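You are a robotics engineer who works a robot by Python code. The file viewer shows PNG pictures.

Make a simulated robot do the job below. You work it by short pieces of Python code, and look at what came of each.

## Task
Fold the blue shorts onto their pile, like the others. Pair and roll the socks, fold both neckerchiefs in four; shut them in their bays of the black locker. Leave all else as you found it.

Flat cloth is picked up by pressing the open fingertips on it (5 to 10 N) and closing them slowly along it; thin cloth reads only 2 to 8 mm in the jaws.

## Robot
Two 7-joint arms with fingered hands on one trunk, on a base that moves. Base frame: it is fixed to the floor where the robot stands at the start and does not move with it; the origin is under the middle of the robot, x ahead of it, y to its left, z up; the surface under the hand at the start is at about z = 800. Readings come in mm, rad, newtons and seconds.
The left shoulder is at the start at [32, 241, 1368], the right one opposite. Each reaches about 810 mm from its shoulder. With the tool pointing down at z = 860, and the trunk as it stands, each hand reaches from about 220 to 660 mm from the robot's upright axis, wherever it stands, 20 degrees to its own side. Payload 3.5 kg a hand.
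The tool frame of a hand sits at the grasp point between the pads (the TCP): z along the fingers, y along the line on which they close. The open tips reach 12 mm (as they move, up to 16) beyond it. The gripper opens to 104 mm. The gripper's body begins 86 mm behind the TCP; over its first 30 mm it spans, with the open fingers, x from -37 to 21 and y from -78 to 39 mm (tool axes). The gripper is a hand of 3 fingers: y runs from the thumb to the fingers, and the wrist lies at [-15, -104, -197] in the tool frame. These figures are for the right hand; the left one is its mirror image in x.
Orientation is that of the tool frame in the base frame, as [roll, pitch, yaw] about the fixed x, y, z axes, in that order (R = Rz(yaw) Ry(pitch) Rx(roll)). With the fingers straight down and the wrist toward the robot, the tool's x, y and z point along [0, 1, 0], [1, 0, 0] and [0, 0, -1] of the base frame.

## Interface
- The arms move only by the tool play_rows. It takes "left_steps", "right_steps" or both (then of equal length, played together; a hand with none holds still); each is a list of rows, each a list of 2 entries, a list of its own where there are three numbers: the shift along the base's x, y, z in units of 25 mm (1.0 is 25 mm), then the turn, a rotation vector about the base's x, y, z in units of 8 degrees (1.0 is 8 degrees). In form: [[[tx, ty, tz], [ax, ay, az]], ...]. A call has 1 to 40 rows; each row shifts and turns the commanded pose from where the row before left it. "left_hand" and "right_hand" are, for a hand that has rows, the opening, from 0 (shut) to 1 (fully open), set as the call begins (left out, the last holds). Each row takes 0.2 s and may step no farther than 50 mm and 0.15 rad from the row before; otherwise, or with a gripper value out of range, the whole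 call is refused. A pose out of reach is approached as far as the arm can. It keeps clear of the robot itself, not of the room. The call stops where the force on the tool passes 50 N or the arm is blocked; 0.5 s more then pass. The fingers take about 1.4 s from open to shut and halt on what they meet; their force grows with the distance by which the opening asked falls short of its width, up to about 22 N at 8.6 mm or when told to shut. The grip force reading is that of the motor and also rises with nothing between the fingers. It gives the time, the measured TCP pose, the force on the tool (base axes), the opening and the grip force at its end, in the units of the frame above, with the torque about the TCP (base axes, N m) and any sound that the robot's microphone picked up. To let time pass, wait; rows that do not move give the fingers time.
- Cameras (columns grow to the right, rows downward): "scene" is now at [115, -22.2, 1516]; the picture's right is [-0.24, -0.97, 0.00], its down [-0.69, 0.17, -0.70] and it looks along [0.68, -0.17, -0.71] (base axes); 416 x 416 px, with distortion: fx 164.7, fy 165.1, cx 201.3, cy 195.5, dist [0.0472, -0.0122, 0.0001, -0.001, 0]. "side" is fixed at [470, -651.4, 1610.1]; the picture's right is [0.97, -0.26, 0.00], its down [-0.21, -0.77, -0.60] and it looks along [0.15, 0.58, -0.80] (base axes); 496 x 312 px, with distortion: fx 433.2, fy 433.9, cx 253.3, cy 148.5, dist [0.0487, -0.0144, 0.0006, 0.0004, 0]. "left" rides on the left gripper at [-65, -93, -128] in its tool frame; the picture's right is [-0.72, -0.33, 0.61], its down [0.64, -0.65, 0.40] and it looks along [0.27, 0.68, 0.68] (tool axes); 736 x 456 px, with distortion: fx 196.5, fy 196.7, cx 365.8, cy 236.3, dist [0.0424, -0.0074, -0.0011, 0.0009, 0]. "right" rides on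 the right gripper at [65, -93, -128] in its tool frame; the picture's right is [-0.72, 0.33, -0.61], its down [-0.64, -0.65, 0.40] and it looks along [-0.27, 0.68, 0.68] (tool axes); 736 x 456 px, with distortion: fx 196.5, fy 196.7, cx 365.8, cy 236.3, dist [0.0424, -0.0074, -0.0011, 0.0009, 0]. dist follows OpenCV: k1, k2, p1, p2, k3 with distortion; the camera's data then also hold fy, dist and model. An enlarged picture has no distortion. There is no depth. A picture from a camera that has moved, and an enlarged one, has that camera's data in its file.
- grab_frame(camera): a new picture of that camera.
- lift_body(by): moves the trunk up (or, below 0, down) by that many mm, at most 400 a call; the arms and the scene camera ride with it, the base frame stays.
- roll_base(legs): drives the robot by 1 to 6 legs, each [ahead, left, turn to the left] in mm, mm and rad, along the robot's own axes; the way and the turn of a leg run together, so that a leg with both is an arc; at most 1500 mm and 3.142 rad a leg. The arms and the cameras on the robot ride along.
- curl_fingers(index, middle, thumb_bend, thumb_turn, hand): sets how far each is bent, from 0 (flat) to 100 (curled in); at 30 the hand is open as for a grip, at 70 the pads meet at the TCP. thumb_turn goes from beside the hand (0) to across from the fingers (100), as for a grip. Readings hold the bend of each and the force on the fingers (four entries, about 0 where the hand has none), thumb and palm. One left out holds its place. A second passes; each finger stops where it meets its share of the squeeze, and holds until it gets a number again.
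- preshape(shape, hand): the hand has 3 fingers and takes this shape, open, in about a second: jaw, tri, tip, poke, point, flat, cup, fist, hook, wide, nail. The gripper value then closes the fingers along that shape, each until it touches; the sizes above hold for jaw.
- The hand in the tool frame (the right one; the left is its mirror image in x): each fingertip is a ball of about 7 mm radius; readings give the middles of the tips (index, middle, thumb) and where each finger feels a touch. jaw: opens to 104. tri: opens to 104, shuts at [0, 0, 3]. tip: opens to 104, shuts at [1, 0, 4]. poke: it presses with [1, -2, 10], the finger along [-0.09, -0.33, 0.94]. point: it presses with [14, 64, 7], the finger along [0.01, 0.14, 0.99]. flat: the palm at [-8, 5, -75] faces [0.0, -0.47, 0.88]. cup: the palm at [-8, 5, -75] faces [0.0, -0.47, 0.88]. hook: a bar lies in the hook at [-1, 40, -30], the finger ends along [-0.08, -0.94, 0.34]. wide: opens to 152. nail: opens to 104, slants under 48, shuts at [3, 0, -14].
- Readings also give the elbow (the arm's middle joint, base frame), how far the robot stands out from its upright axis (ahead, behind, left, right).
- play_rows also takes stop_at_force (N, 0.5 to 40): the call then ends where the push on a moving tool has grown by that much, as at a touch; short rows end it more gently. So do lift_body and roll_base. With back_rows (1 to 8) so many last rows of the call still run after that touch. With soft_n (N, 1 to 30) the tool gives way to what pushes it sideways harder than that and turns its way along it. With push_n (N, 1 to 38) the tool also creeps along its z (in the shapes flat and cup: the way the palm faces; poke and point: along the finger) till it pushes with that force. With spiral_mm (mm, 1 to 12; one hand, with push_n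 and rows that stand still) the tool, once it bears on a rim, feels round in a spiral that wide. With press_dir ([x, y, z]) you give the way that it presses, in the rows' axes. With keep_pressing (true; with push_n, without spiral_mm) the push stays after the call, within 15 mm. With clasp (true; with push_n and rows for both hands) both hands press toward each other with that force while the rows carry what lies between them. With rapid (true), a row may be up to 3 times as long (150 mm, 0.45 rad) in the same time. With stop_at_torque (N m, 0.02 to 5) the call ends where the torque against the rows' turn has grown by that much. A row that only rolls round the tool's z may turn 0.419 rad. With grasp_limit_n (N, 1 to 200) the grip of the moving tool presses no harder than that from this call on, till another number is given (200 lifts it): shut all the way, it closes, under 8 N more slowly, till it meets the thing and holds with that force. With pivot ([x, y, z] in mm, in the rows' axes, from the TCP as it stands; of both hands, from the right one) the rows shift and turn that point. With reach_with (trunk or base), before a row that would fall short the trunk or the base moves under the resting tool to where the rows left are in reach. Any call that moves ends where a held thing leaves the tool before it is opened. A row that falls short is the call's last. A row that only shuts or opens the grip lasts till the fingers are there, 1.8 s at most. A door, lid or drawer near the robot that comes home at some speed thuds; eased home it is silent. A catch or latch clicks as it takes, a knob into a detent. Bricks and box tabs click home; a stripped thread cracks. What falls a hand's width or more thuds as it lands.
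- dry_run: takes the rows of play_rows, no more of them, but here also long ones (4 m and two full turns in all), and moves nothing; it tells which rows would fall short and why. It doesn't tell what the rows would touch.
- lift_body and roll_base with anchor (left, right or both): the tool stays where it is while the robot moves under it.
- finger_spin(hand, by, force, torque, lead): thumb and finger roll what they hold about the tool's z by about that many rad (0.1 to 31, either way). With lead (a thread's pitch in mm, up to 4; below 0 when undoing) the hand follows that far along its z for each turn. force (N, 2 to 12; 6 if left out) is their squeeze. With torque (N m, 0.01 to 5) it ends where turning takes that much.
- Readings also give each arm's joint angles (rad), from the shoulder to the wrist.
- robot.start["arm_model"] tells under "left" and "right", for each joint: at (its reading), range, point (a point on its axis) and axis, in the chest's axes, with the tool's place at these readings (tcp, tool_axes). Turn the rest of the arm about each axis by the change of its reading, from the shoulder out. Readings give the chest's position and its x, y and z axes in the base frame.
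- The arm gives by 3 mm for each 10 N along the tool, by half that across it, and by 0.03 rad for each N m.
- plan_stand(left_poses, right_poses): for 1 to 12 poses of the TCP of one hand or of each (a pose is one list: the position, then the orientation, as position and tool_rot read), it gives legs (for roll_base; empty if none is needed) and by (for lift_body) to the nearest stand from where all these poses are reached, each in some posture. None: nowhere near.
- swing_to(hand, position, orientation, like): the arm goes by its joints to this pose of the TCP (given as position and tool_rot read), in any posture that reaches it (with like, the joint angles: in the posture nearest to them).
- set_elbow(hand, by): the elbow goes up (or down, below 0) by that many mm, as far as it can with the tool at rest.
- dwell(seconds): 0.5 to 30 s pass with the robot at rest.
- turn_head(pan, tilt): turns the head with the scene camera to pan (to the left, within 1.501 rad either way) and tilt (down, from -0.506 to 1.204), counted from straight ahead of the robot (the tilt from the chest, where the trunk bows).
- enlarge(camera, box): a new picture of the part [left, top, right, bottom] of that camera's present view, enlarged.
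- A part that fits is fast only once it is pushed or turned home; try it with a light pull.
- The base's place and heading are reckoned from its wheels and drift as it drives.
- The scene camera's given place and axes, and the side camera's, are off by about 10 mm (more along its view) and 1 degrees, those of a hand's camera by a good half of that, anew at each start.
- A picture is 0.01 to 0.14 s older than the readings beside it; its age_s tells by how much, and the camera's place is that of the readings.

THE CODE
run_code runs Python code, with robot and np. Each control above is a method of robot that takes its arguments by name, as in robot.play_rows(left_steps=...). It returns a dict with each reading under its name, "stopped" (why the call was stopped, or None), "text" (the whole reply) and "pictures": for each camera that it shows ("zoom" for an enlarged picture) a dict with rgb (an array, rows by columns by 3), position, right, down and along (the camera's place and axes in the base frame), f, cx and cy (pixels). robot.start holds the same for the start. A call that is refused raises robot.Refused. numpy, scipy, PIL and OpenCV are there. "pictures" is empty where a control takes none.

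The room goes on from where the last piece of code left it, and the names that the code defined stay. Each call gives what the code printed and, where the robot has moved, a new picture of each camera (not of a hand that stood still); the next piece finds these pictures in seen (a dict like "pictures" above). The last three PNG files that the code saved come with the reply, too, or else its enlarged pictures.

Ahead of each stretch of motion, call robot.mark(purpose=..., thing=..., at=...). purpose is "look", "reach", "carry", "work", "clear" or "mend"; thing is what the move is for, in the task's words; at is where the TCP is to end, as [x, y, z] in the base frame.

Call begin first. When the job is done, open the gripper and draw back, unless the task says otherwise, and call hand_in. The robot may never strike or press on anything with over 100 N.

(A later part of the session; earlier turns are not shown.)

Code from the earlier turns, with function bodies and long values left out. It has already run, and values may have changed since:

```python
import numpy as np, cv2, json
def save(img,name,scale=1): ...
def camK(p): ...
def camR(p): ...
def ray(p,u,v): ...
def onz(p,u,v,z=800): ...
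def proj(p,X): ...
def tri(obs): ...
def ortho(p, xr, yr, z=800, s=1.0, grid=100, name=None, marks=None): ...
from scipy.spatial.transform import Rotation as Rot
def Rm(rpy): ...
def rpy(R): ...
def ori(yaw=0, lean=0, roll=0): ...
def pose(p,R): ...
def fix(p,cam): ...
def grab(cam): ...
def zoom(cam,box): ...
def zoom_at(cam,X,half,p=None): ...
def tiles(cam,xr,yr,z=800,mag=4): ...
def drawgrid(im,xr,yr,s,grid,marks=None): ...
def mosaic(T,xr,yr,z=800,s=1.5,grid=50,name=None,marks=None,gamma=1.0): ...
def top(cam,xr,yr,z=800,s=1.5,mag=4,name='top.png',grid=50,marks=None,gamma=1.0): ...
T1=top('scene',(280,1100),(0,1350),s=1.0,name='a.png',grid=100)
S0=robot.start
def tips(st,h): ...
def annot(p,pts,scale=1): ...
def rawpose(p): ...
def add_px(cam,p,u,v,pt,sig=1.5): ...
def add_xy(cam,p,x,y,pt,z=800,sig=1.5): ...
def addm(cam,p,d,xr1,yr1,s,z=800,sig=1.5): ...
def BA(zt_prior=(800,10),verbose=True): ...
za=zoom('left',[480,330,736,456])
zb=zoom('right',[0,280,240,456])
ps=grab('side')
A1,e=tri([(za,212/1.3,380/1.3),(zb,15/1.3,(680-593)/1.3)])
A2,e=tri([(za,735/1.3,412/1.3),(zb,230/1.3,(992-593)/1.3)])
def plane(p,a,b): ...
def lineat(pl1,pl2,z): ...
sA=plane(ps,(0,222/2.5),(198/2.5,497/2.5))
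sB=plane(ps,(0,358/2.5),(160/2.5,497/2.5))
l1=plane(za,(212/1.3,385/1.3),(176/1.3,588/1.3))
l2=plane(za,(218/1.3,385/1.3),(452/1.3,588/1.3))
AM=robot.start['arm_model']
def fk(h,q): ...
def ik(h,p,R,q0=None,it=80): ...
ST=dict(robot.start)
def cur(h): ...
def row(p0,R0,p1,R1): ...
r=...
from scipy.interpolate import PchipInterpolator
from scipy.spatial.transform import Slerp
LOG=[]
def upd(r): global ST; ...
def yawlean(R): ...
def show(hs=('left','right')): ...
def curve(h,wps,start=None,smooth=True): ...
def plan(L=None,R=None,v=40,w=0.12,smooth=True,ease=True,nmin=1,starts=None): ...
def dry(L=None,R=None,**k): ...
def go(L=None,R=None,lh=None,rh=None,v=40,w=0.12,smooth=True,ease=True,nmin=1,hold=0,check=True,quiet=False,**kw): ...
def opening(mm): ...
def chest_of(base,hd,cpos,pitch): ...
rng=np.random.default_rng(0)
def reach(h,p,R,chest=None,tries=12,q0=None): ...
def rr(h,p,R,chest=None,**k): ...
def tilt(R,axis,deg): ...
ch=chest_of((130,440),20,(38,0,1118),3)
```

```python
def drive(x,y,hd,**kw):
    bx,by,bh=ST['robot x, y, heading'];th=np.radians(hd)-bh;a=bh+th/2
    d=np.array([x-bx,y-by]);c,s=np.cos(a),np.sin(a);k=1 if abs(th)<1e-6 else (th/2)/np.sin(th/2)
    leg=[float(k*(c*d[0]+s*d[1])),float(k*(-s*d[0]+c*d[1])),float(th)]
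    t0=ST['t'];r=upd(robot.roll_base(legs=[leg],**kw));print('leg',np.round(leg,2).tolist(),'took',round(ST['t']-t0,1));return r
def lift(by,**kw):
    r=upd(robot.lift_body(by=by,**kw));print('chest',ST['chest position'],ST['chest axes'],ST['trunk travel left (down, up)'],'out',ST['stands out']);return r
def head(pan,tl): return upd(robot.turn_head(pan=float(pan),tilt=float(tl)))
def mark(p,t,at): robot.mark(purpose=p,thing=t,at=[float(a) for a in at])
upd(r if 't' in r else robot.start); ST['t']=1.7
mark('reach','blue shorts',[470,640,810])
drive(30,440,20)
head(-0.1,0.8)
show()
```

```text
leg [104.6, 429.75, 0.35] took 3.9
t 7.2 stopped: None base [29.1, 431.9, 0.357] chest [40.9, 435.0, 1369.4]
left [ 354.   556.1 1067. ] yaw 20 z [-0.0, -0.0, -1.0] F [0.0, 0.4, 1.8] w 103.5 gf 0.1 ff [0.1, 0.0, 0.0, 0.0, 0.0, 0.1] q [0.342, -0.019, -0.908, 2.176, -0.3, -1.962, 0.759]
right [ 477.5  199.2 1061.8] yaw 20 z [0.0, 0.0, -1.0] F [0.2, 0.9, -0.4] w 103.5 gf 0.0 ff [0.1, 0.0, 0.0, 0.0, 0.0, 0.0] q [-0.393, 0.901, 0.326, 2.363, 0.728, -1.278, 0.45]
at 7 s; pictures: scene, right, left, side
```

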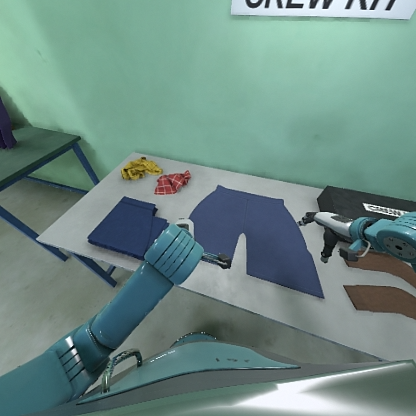

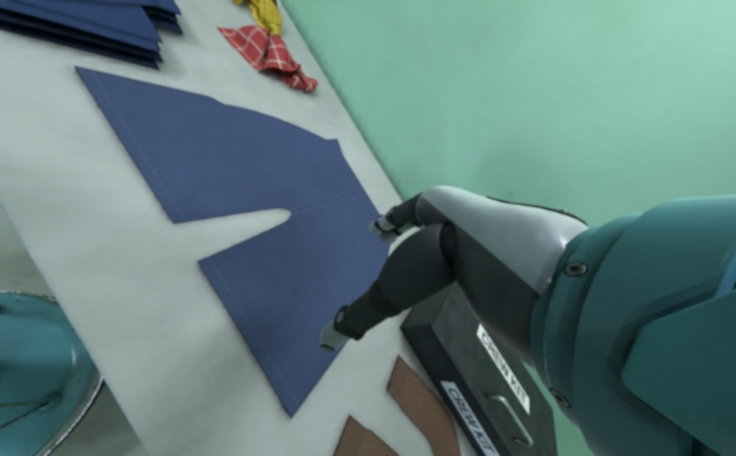

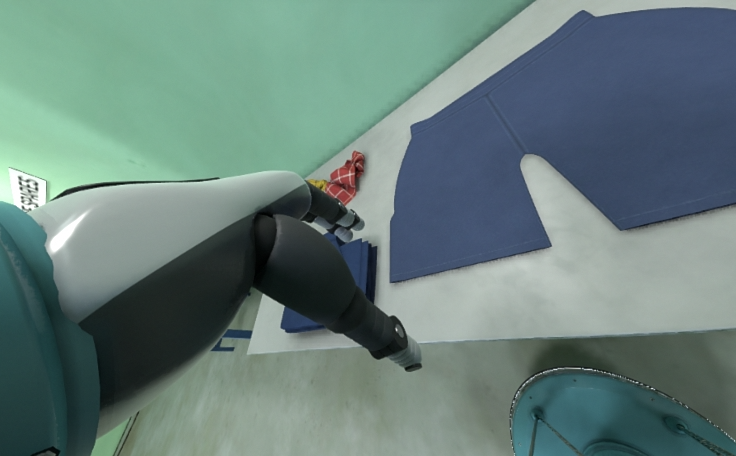

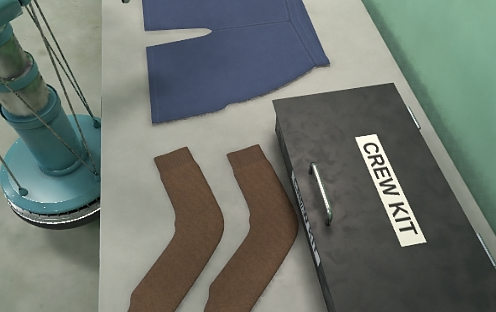

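```python
za=zoom('right',[70,0,200,80]); zb=zoom_at('left',[500,760,830],40); zc=zoom_at('scene',[500,880,830],42)
save((255*(za['rgb']/255)**.6),'a.png',1.6); save((255*(zb['rgb']/255)**.6),'b.png',1.6); save((255*(zc['rgb']/255)**.6),'c.png',2)
```

```text
at 7 s; pictures: a.png, b.png, c.png
```

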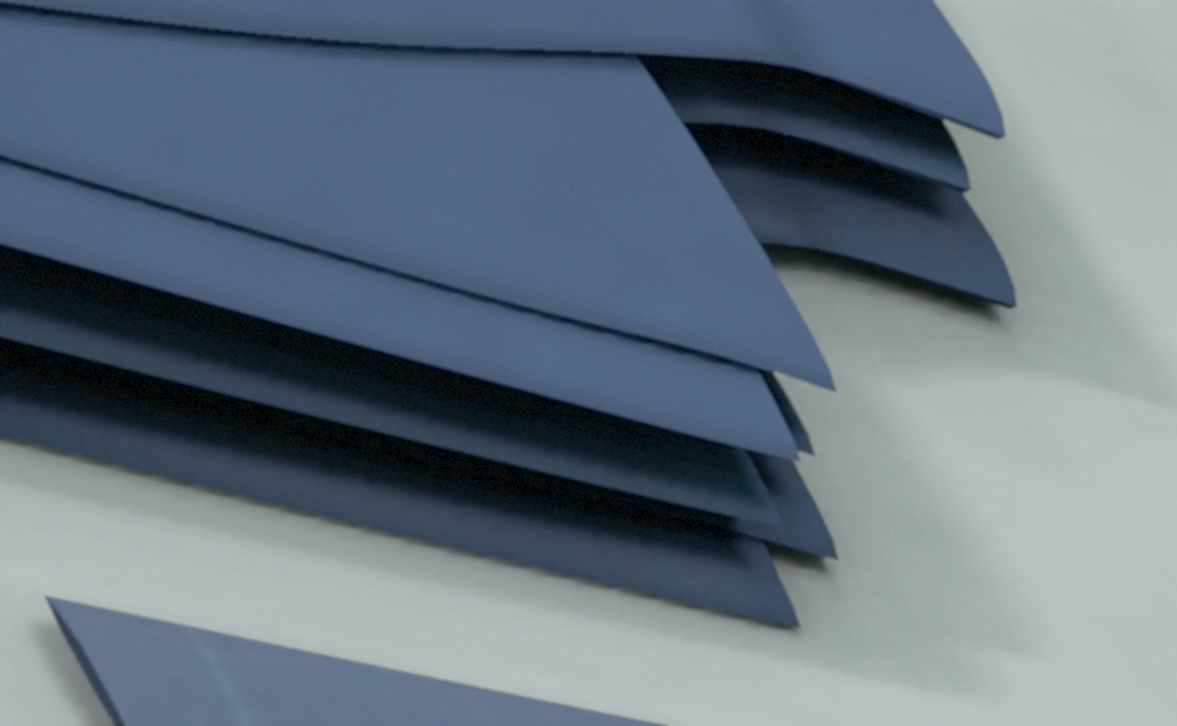

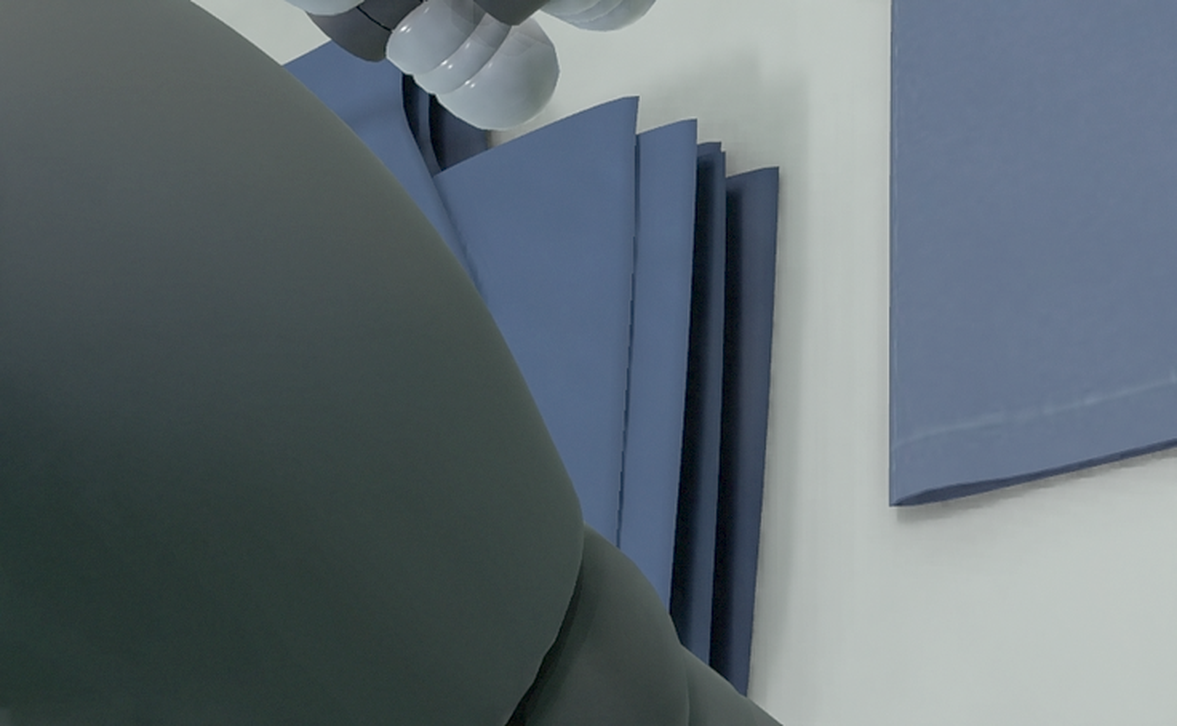

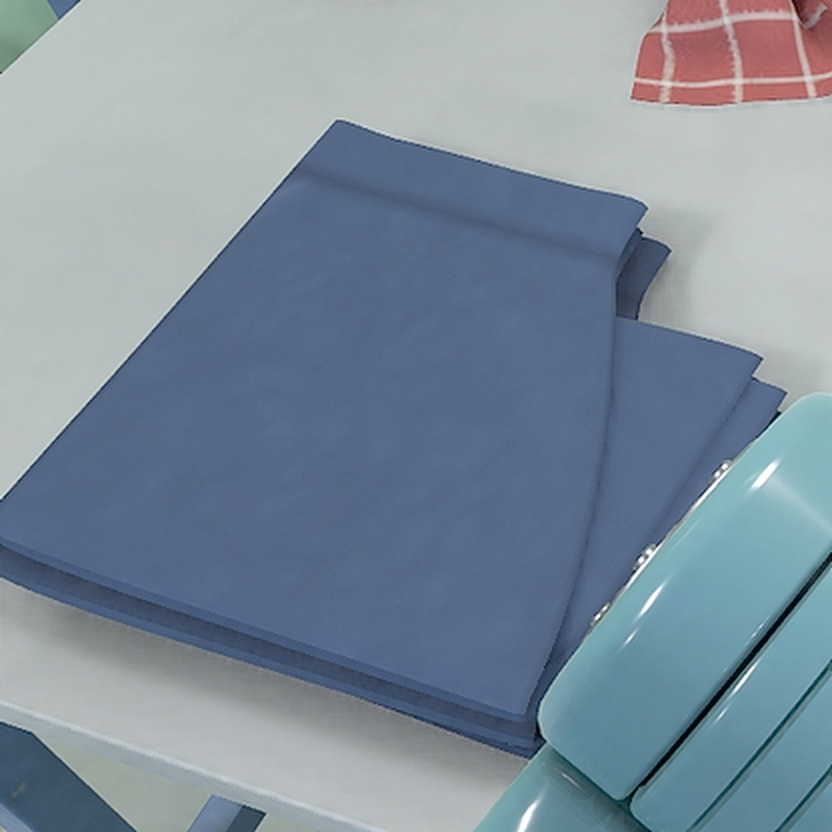

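```python
def mobs(T,c,r,xr1,yr1,s,z=800):
    # observation from an old uncalibrated mosaic
    raw=dict(T[0]); raw.update(T[0]['raw']); u,v=proj(raw,[xr1-(r+.5)/s,yr1-(c+.5)/s,z])[0]
    return (fix(T[0],T[0]['cam']),u,v)
for n,m,c in(('waistL',(245,395),(340,121)),('waistR',(461,415),(647,208)),('nearR',(527,703),(528,713)),('legU',(565,498),(762,357)),('legL',(587,515),(786,393))):
    print(n,tri([mobs(T1,*m,1100,1350,1.0),(zc,c[0]/2,c[1]/2)]))
print('waistR',tri([(za,1003/1.6,135/1.6),(zc,647/2,208/2)]))
print('legU',tri([(za,835/1.6,389/1.6),(zc,762/2,357/2),(zb,638/1.6,96/1.6)]))
print('legL',tri([(za,798/1.6,459/1.6),(zc,786/2,393/2),(zb,696/1.6,119/1.6)]))
print('legbottom',tri([(za,798/1.6,628/1.6),(zb,778/1.6,167/1.6)]))
print('hem',tri([(za,47/1.6,597/1.6),(zb,891/1.6,505/1.6)]))
T2=top('scene',(280,1080),(-100,1300),z=808,s=1.0,name='a.png',grid=100)
TL2=top('left',(280,1080),(-100,1000),z=808,s=1.2,mag=2.5,name='b.png',grid=100)
TR2=top('right',(280,1080),(-100,1000),z=808,s=1.2,mag=2.5,name='c.png',grid=100)
```

```text
waistL (array([ 678.3, 1025.1,  826.4]), [7.8, 7.8])
waistR (array([666.3, 833.8, 819.8]), [6.8, 6.8])
nearR (array([382.2, 750.6, 843.3]), [5.9, 5.9])
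legU (array([585.9, 734. , 823.3]), [5.6, 5.6])
legL (array([570.2, 714.9, 821.7]), [6.1, 6.1])
waistR (array([640.8, 819.5, 844.9]), [1.3, 1.3])
legU (array([568.5, 726.9, 843. ]), [1.3, 1.6, 1.2])
legL (array([554.4, 709.4, 839.7]), [1.5, 2.2, 1.5])
legbottom (array([553.6, 707.6, 804.8]), [0.1, 0.1])
hem (array([444.1, 681.7, 809.9]), [0.1, 0.1])
at 7 s; pictures: a.png, b.png, c.png
```

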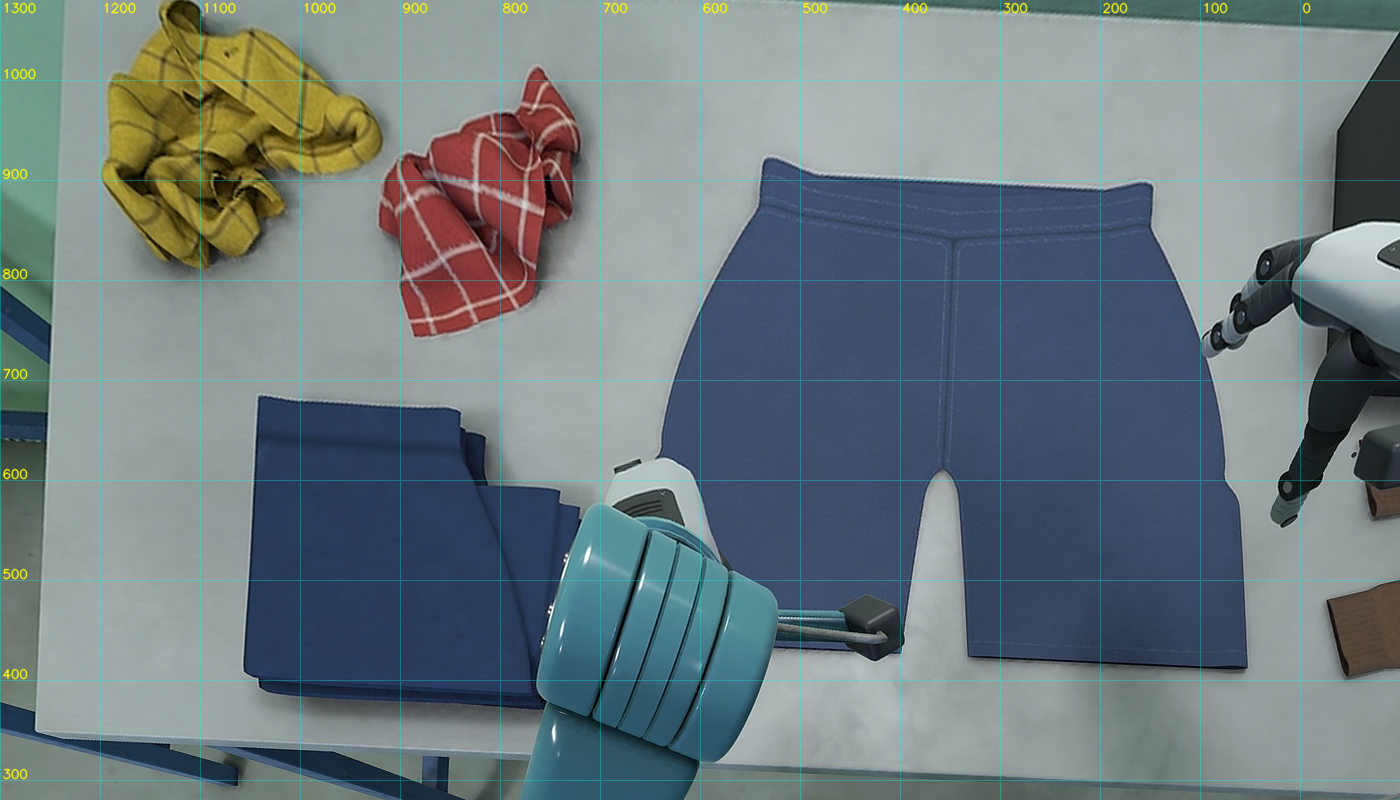

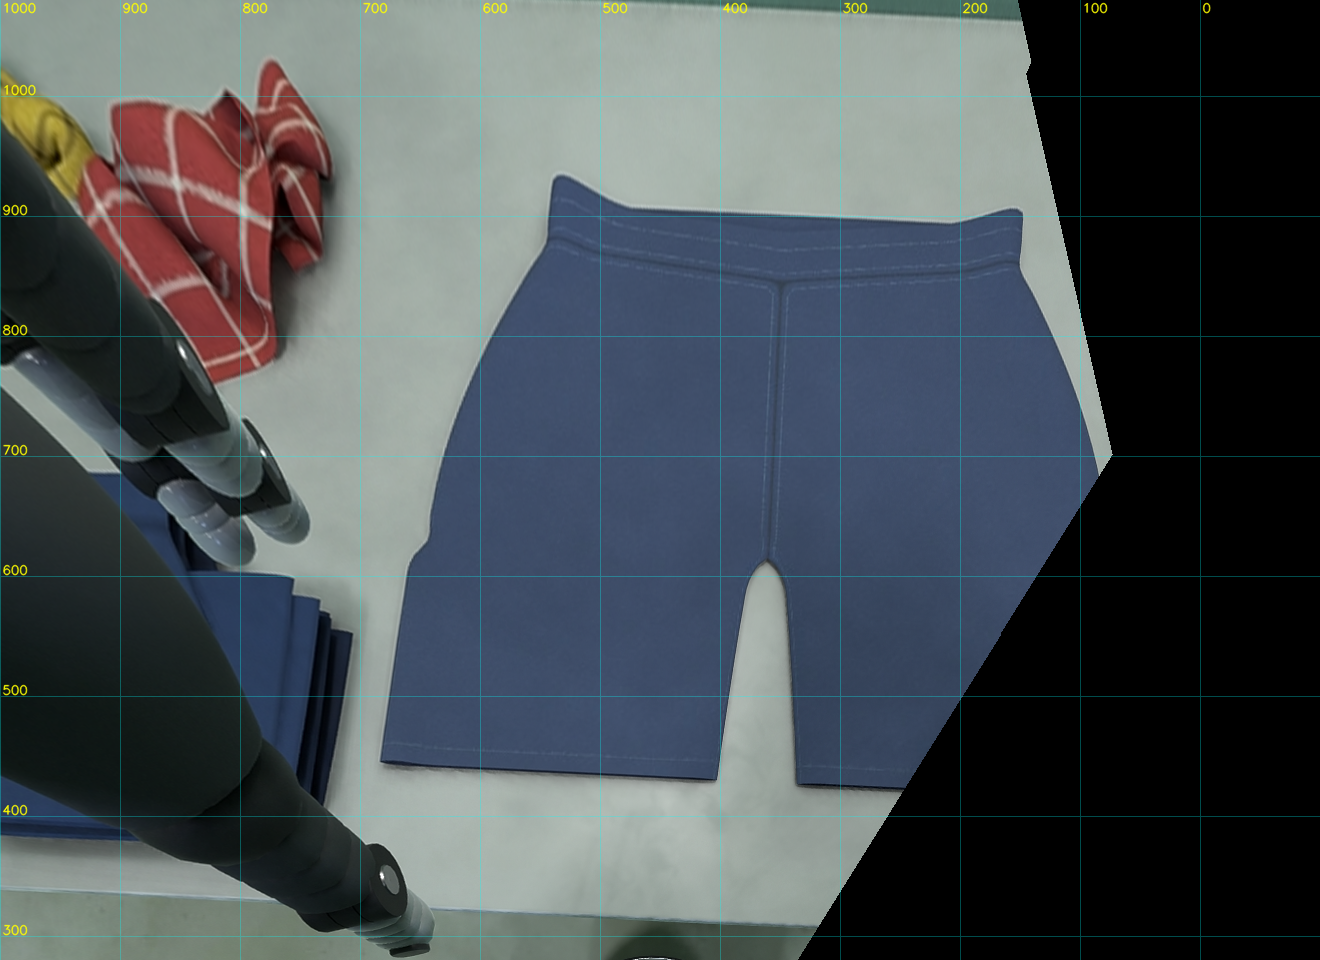

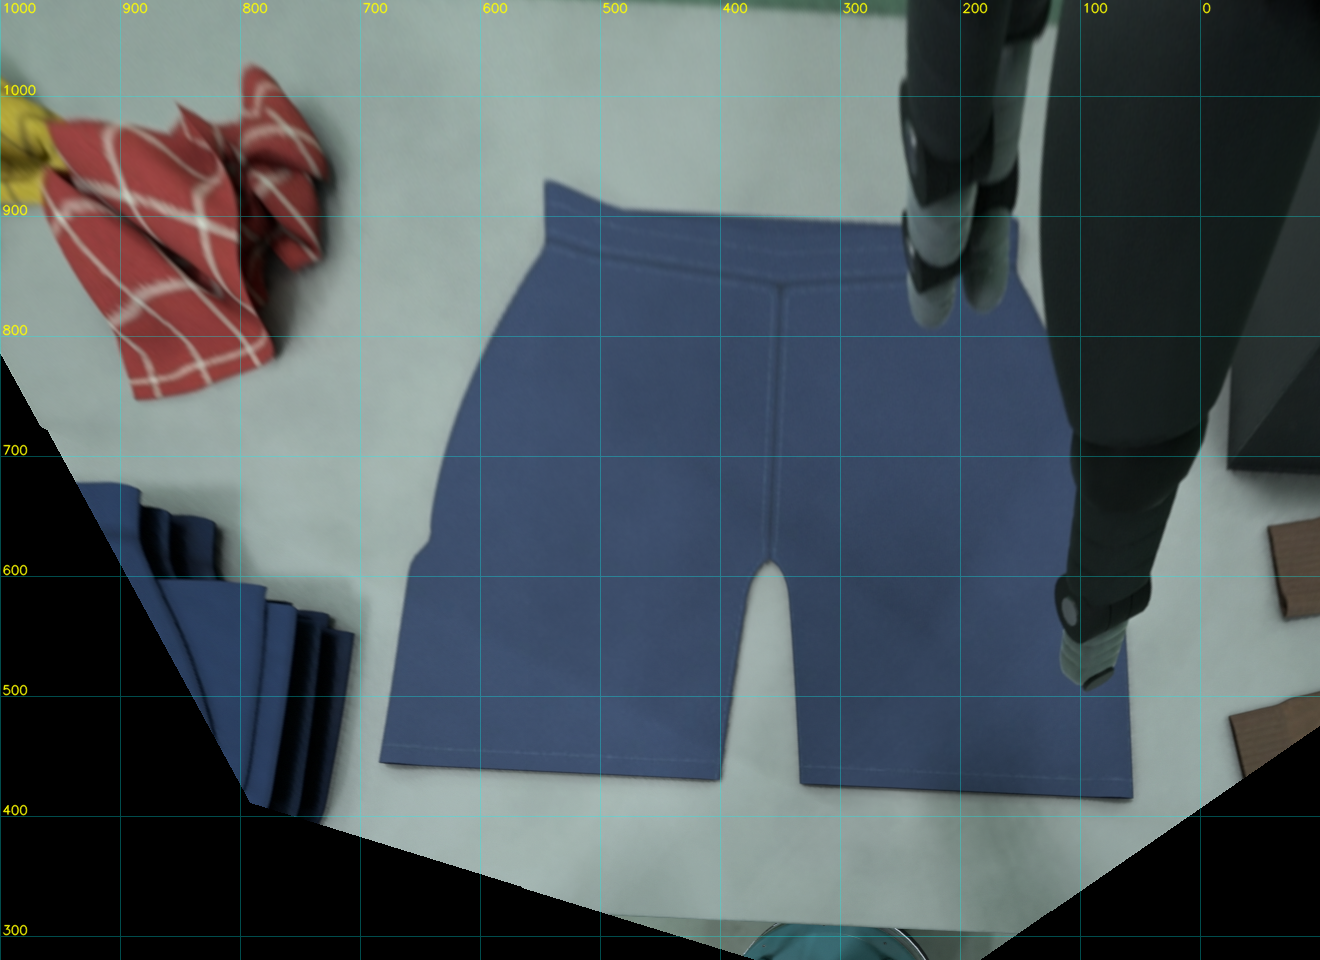

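```python
for z in (1120,1160):
    dry(L=[([375,650,z],ori(-70))],R=[([700,470,z],ori(50))])
    rr('left',[375,650,z],ori(-70)); rr('right',[700,470,z],ori(50))
```

```text
15 rows: every row is in reach
left [ 375  650 1120] err 0 mm 0 deg q [0.74, 0.4, -0.55, 1.88, 1.26, -1.7, -0.61] elbow [ 131.  835. 1169.]
right [ 700  470 1120] err 0 mm 0 deg q [1.11, 0.36, -0.64, 1.05, 0.88, -1.25, -0.19] elbow [ 422.  224. 1252.]
15 rows: every row is in reach
left [ 375  650 1160] err 0 mm 0 deg q [0.8, 0.34, -0.47, 1.89, 1.28, -1.83, -0.55] elbow [ 151.  825. 1177.]
right [ 700  470 1160] err 0 mm 0 deg q [1.18, 0.36, -0.63, 1.07, 0.9, -1.32, -0.16] elbow [ 429.  225. 1270.]
at 7 s; pictures: scene, side
```

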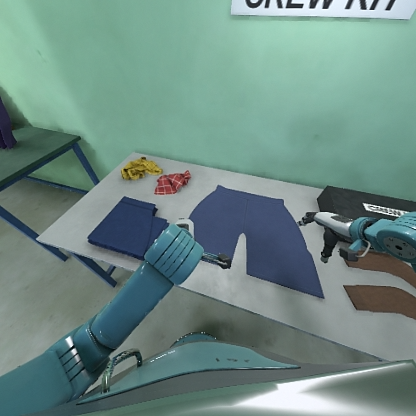

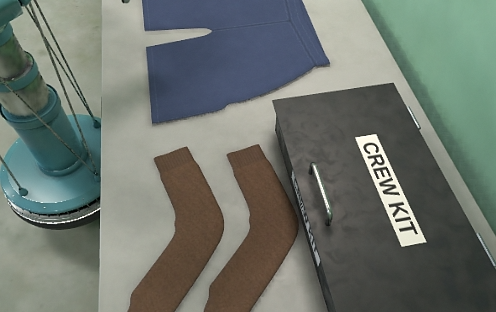

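```python
mark('reach','blue shorts',[470,650,810])
go(L=[([360,650,1130],ori(-70))],R=[([720,480,1130],ori(50))],lh=opening(56),rh=opening(56))
lift(-220)
show()
print(ST['left_elbow'],ST['right_elbow'],ST['left_fingertips'],ST['right_fingertips'])
```

```text
t 10.7 stopped: None base [29.1, 431.9, 0.357] chest [40.8, 434.9, 1369.8]
left [ 359.6  649.4 1130.7] yaw -70 z [0.0, -0.0, -1.0] F [0.3, -0.3, -0.2] w 54.9 gf 0.2 ff [0.0, 0.0, 0.1, 0.0, 0.0, 0.0] q [0.745, 0.461, -0.564, 1.958, 1.316, -1.679, -0.546]
right [ 719.5  482.3 1129.4] yaw 50 z [-0.0, -0.0, -1.0] F [-0.4, 0.2, -0.5] w 55.5 gf 0.0 ff [0.1, 0.0, 0.0, 0.0, 0.0, 0.0] q [1.187, 0.257, -0.567, 0.852, 0.826, -1.234, -0.291]
["left joints allow a turn about the tool's z of: [2.793, -1.396]", "right joints allow a turn about the tool's z of: [1.396, -0.349]"]
chest [88.7, 452.9, 1149.4] [[0.924, 0.3388, -0.1771], [-0.3442, 0.9389, 0.0], [0.1663, 0.061, 0.9842]] [-243.0, 511.0] out [735.0, 240.0, 475.0, 389.0]
t 14.0 stopped: None base [29.0, 431.9, 0.357] chest [88.7, 452.9, 1149.4]
left [358.  651.  911.2] yaw -70 z [-0.0, -0.0, -1.0] F [0.7, -0.3, -1.0] w 54.9 gf 0.1 ff [0.0, 0.1, 0.0, 0.1, 0.0, 0.0] q [0.897, 0.618, -0.681, 2.173, 1.389, -1.552, -0.382]
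right [719.9 481.  912.3] yaw 50 z [0.0, 0.0, -1.0] F [-0.7, -0.2, -0.7] w 55.5 gf 0.0 ff [0.0, 0.0, 0.0, 0.1, 0.0, 0.0] q [1.119, 0.307, -0.41, 1.276, 0.705, -1.431, -0.178]
[143.4, 898.5, 969.1] [454.3, 245.6, 995.7] [[-5.8, 34.1, 3.8], [10.9, 34.5, 3.9], [0.2, -35.9, 3.7]] [[6.3, 35.5, 3.9], [-10.8, 36.1, 3.3], [-0.1, -36.5, 3.4]]
at 14 s; pictures: scene, right, left, side
```

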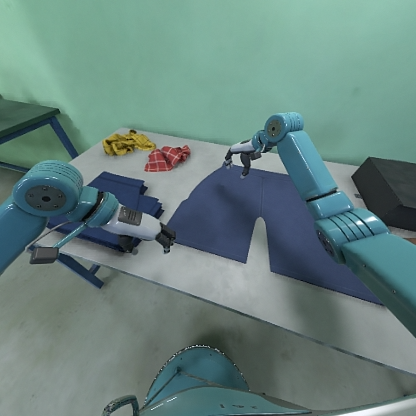

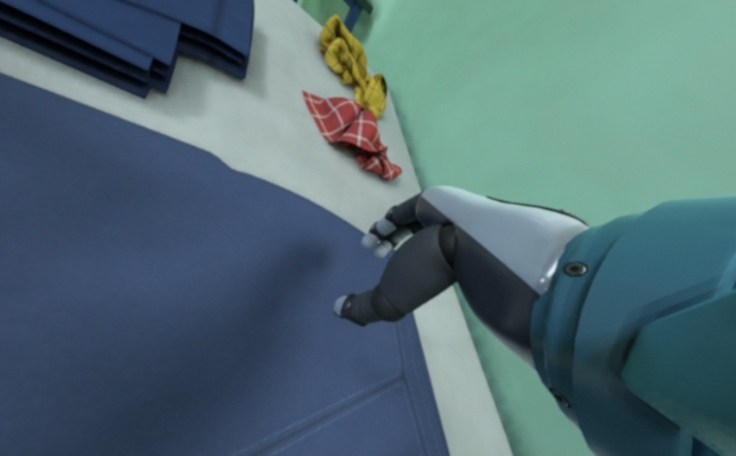

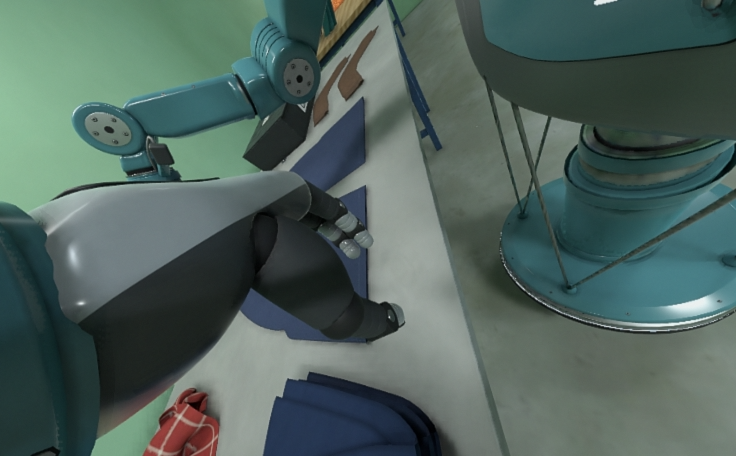

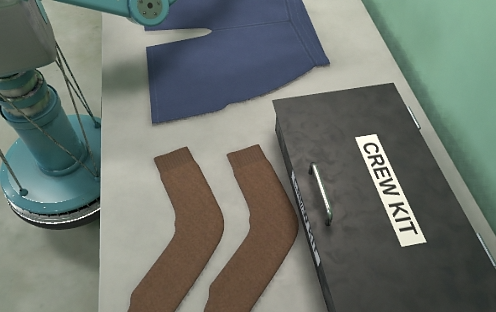

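```python
pl=grab('left');ps=grab('side')
def box3(p,polys,scale=1,img=None):
    im=np.ascontiguousarray(p['rgb']).astype(np.uint8) if img is None else img
    if scale!=1 and img is None: im=cv2.resize(im,None,fx=scale,fy=scale,interpolation=cv2.INTER_CUBIC)
    for P,col in polys:
        P=np.array(P,float);Q=np.concatenate([np.linspace(a,b,12) for a,b in zip(P[:-1],P[1:])])
        uv=(proj(p,Q)+.5)*scale-.5
        for a,b in zip(uv[:-1],uv[1:]):
            if a[0]>-2000 and b[0]>-2000 and abs(a).max()<5000 and abs(b).max()<5000: cv2.line(im,tuple(int(round(t)) for t in a),tuple(int(round(t)) for t in b),col,1,cv2.LINE_AA)
    return im
zs=zoom('side',[0,0,165,104]); zl=zoom('left',[440,0,736,184])
cp=np.array(ST['chest position']);cR=np.array(ST['chest axes']).T
polys=[]
for dz,col in((-300,(255,0,0)),(-400,(255,255,0))):
    for fx in(100,):
        polys.append(([cp+cR@np.array(a) for a in([-fx,-150,dz],[fx,-150,dz],[fx,150,dz],[-fx,150,dz],[-fx,-150,dz])],col))
save(box3(zs,polys,2),'a.png');save(box3(zl,polys,1.5),'b.png')
```

```text
at 14 s; pictures: a.png, b.png
```

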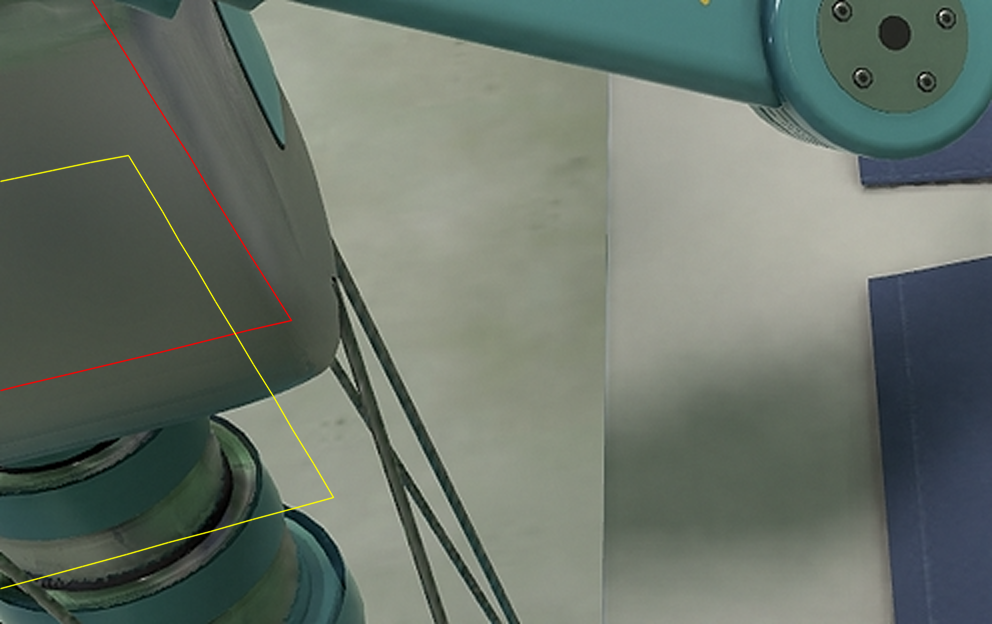

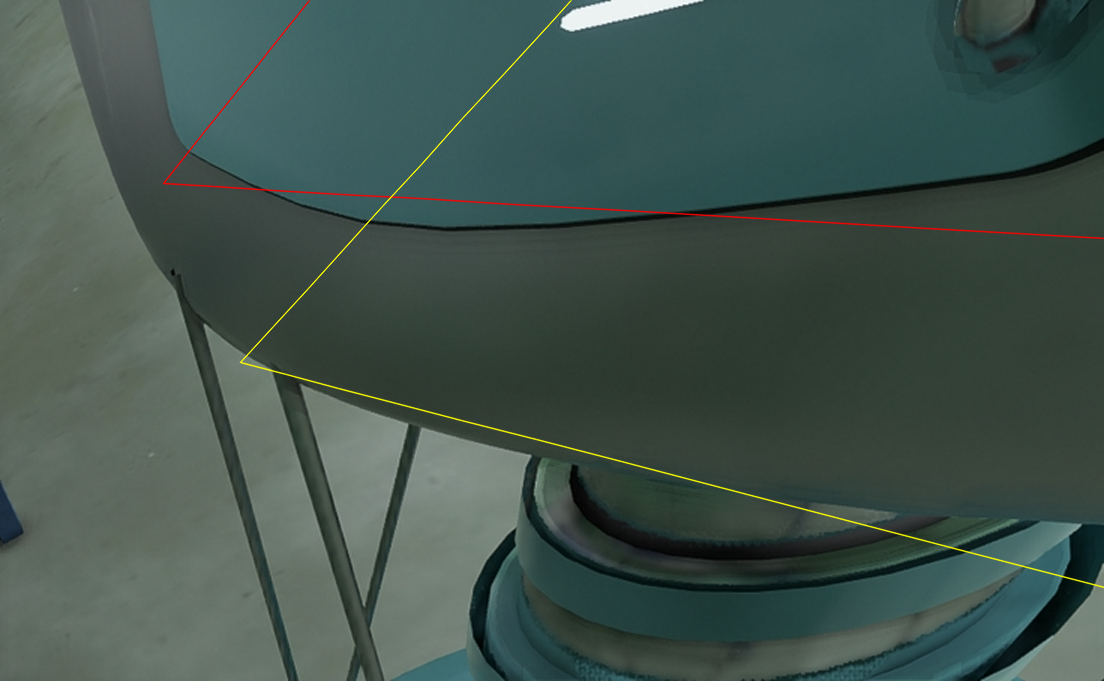

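```python
X,e=tri([(zs,333/2,280/2),(zl,176/1.5,275/1.5)]);print(X,e,cR.T@(X-cp))
for uv in((62,0),(100,140),(135,225),(176,288),(275,370)):
    o,w=ray(zl,uv[0]/1.5,uv[1]/1.5)
    print(uv,[ (o+w*(y-o[1])/w[1]) for y in(450,380,330)])
for uv in((255,15),(290,105),(330,230),(338,330),(300,385)):
    o,w=ray(zs,uv[0]/2,uv[1]/2)
    print(uv,[ (o+w*(y-o[1])/w[1]) for y in(450,380,330)])
```

```text
[195.  367.2 822.9] [1.1, 1.1] [ 127.  -117.1 -308.9]
(62, 0) [array([223.2, 450. , 949.4]), array([209.9, 380. , 927.1]), array([200.4, 330. , 911.2])]
(100, 140) [array([222.8, 450. , 918.5]), array([209.4, 380. , 888. ]), array([199.8, 330. , 866.2])]
(135, 225) [array([219.8, 450. , 893.8]), array([205.6, 380. , 856.7]), array([195.4, 330. , 830.2])]
(176, 288) [array([213.6, 450. , 870. ]), array([197.7, 380. , 826.6]), array([186.4, 330. , 795.5])]
(275, 370) [array([192.3, 450. , 824.7]), array([170.7, 380. , 769.2]), array([155.3, 330. , 729.5])]
(255, 15) [array([191.6, 450. , 904.7]), array([209.6, 380. , 949.8]), array([222.5, 330. , 982. ])]
(290, 105) [array([189.3, 450. , 857.4]), array([207.4, 380. , 905.5]), array([220.4, 330. , 939.9])]
(330, 230) [array([182. , 450. , 786.9]), array([200.7, 380. , 839.6]), array([214. , 330. , 877.1])]
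(338, 330) [array([165.1, 450. , 728.1]), array([184.8, 380. , 784.4]), array([198.9, 330. , 824.7])]
(300, 385) [array([136.3, 450. , 698.3]), array([157.9, 380. , 756.6]), array([173.2, 330. , 798.3])]
at 14 s; pictures: none, as the robot has not moved
```

```python
mark('reach','blue shorts',[832,538,815])
drive(106,505,np.degrees(ST['robot x, y, heading'][2]))
show()
dry(L=[([477,648,818],ori(-80))],R=[([833,531,818],ori(55))])
rr('right',[833,531,814],ori(55)); rr('left',[477,648,814],ori(-80))
TR3=top('right',(650,1000),(300,750),z=808,s=2,mag=2,name='a.png')
TL3=top('left',(280,650),(400,850),z=808,s=2,mag=2,name='b.png')
T3=top('scene',(280,1000),(0,850),z=808,s=1.3,mag=3,name='c.png')
```

```text
leg [97.69, 41.58, 0.0] took 1.4
t 15.4 stopped: None base [102.1, 501.2, 0.351] chest [162.4, 523.4, 1149.4]
left [432.5 719.6 910.3] yaw -70 z [-0.0, -0.0, -1.0] F [0.1, -0.3, 0.3] w 54.9 gf 0.1 ff [0.0, 0.0, 0.0, 0.0, 0.0, 0.1] q [0.895, 0.62, -0.681, 2.173, 1.386, -1.552, -0.384]
right [793.7 552.5 909.3] yaw 50 z [0.0, -0.0, -1.0] F [0.0, -0.7, -0.2] w 55.5 gf 0.0 ff [0.0, 0.1, 0.0, 0.1, 0.0, 0.1] q [1.119, 0.305, -0.41, 1.274, 0.705, -1.431, -0.178]
5 rows: every row is in reach
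right [833 531 814] err 0 mm 0 deg q [1.14, 0.27, -0.4, 0.82, 0.81, -1.14, -0.56] elbow [528. 328. 999.]
left [477 648 814] err 0 mm 0 deg q [0.86, 0.37, -0.9, 1.83, 1.21, -1.43, -0.67] elbow [252. 905. 932.]
at 15 s; pictures: scene, right, left, side, a.png, b.png, c.png
```

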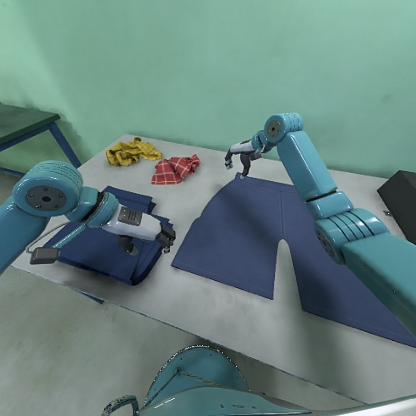

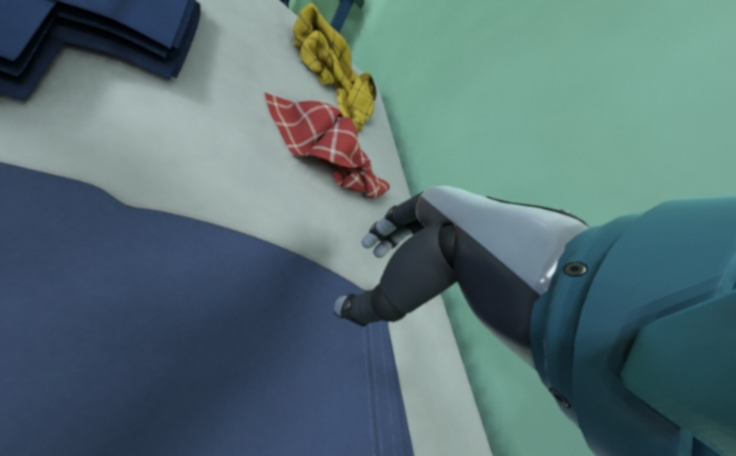

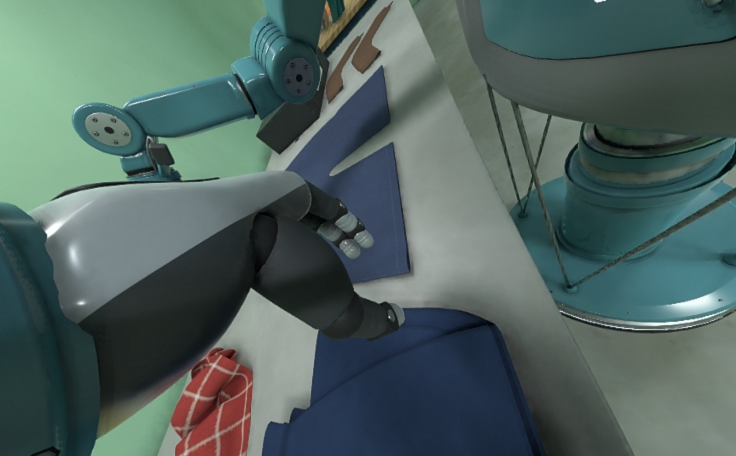

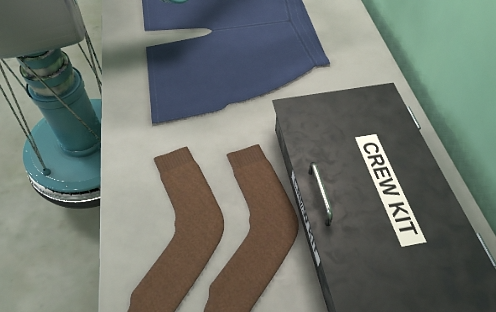

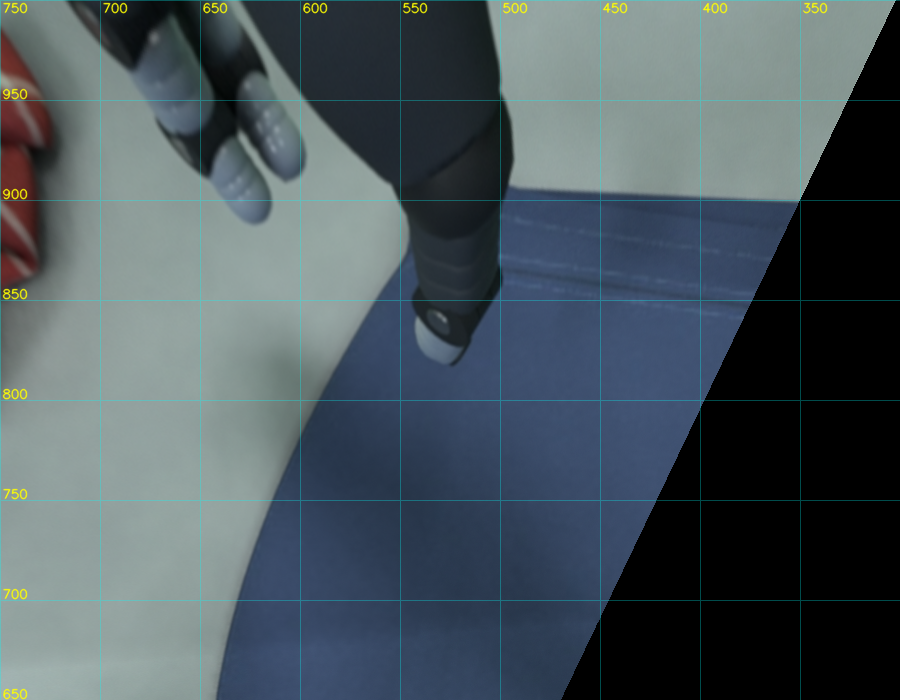

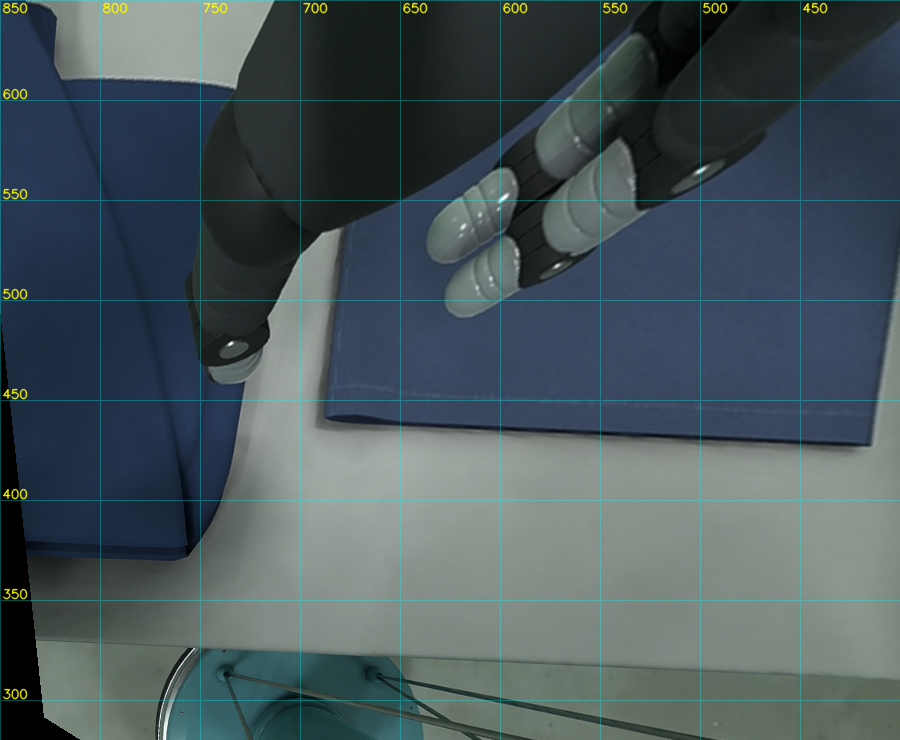

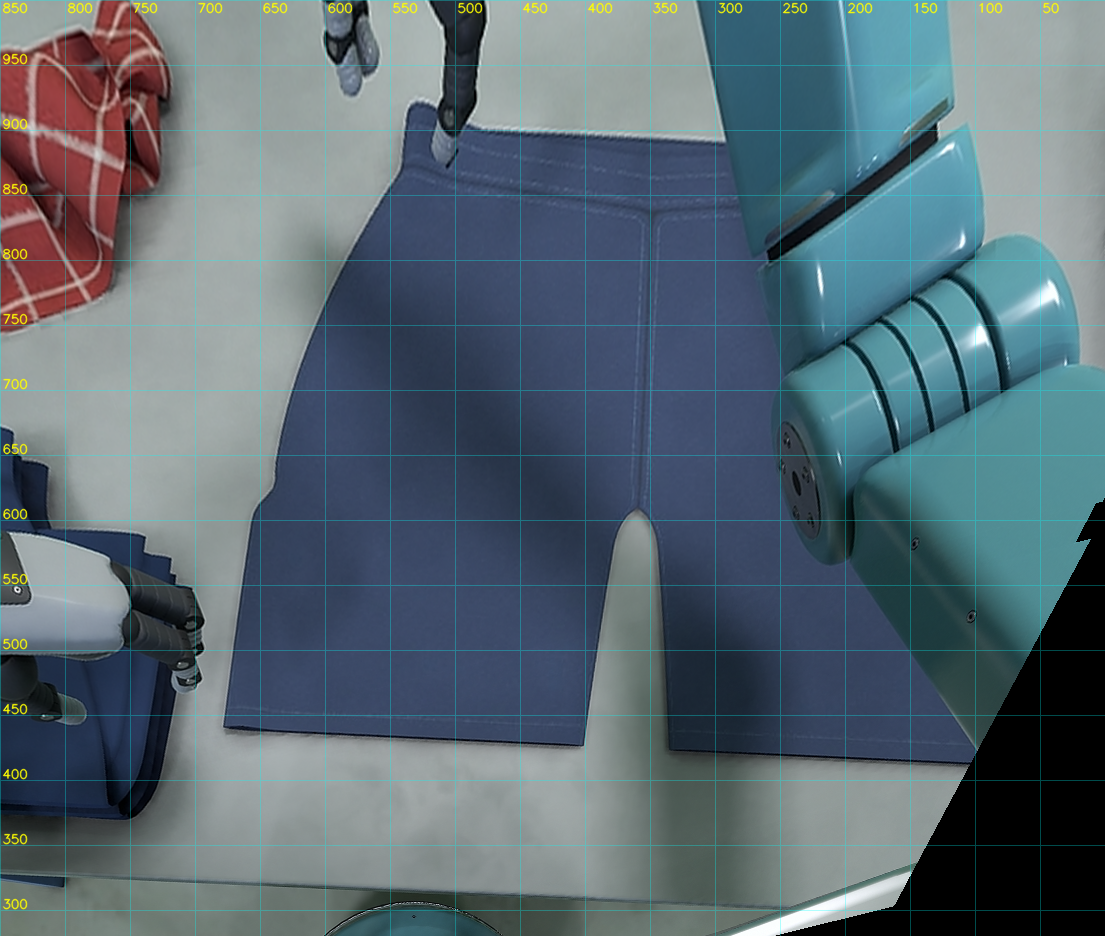

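```python
Z=[[0,0,0],[0,0,0]]
def still(hs,n,quiet=False,**kw):
    r=upd(robot.play_rows(**{h+'_steps':[Z]*n for h in hs},**kw))
    if not quiet: show(hs)
    return r
mark('reach','blue shorts',[826,526,818])
go(L=[([470,655,875],ori(-78)),([475,644,826],ori(-80))],R=[([823,528,870],ori(55)),([826,526,826],ori(55))],v=25)
still(['left','right'],4,push_n=7)
print(tips(ST,'left'),tips(ST,'right'))
def handzoom(h,name,half=70,g=.7,off=(0,0,0)):
    p,R=cur(h);z=zoom_at(h,p+np.array(off),half);save(255*(z['rgb']/255)**g,name);return z
handzoom('left','a.png');handzoom('right','b.png')
```

```text
t 17.2 stopped: None base [102.5, 501.5, 0.351] chest [162.2, 523.3, 1149.5]
left [473.4 641.1 823.5] yaw -80 z [0.0, -0.0, -1.0] F [0.0, 0.3, 0.6] w 54.9 gf 0.1 ff [0.0, 0.0, 0.0, 0.1, 0.0, 0.1] q [0.881, 0.37, -0.925, 1.868, 1.211, -1.426, -0.623]
right [825.3 526.9 825.1] yaw 55 z [0.0, -0.0, -1.0] F [0.5, 0.2, -0.3] w 55.5 gf 0.0 ff [0.0, 0.1, 0.1, 0.1, 0.0, 0.0] q [1.107, 0.295, -0.391, 0.932, 0.798, -1.201, -0.51]
["left joints allow a turn about the tool's z of: [2.793, -1.92]", "right joints allow a turn about the tool's z of: [1.745, -0.349]"]
t 18.3 stopped: None base [102.5, 501.5, 0.351] chest [162.1, 523.3, 1149.6]
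left [473.9 641.4 813.5] yaw -80 z [0.0, -0.0, -1.0] F [0.2, 0.0, 1.6] w 55.0 gf 0.0 ff [0.1, 0.0, 0.0, 0.1, 0.0, 0.1] q [0.866, 0.372, -0.932, 1.848, 1.201, -1.405, -0.646]
right [826.1 527.  814.8] yaw 55 z [0.0, -0.0, -1.0] F [-0.5, -0.1, -0.2] w 55.5 gf 0.1 ff [0.1, 0.0, 0.0, 0.1, 0.0, 0.0] q [1.1, 0.286, -0.391, 0.901, 0.799, -1.171, -0.529]
["left joints allow a turn about the tool's z of: [2.793, -2.094]", "right joints allow a turn about the tool's z of: [1.745, -0.349]"]
[[474.2 606.8 809.7]
 [490.8 609.4 809.7]
 [467.8 676.8 809.7]] [[841.5 559.6 810.9]
 [855.5 548.7 812.1]
 [805.1 497.2 811.4]]
at 18 s; pictures: scene, right, left, side, a.png, b.png
```

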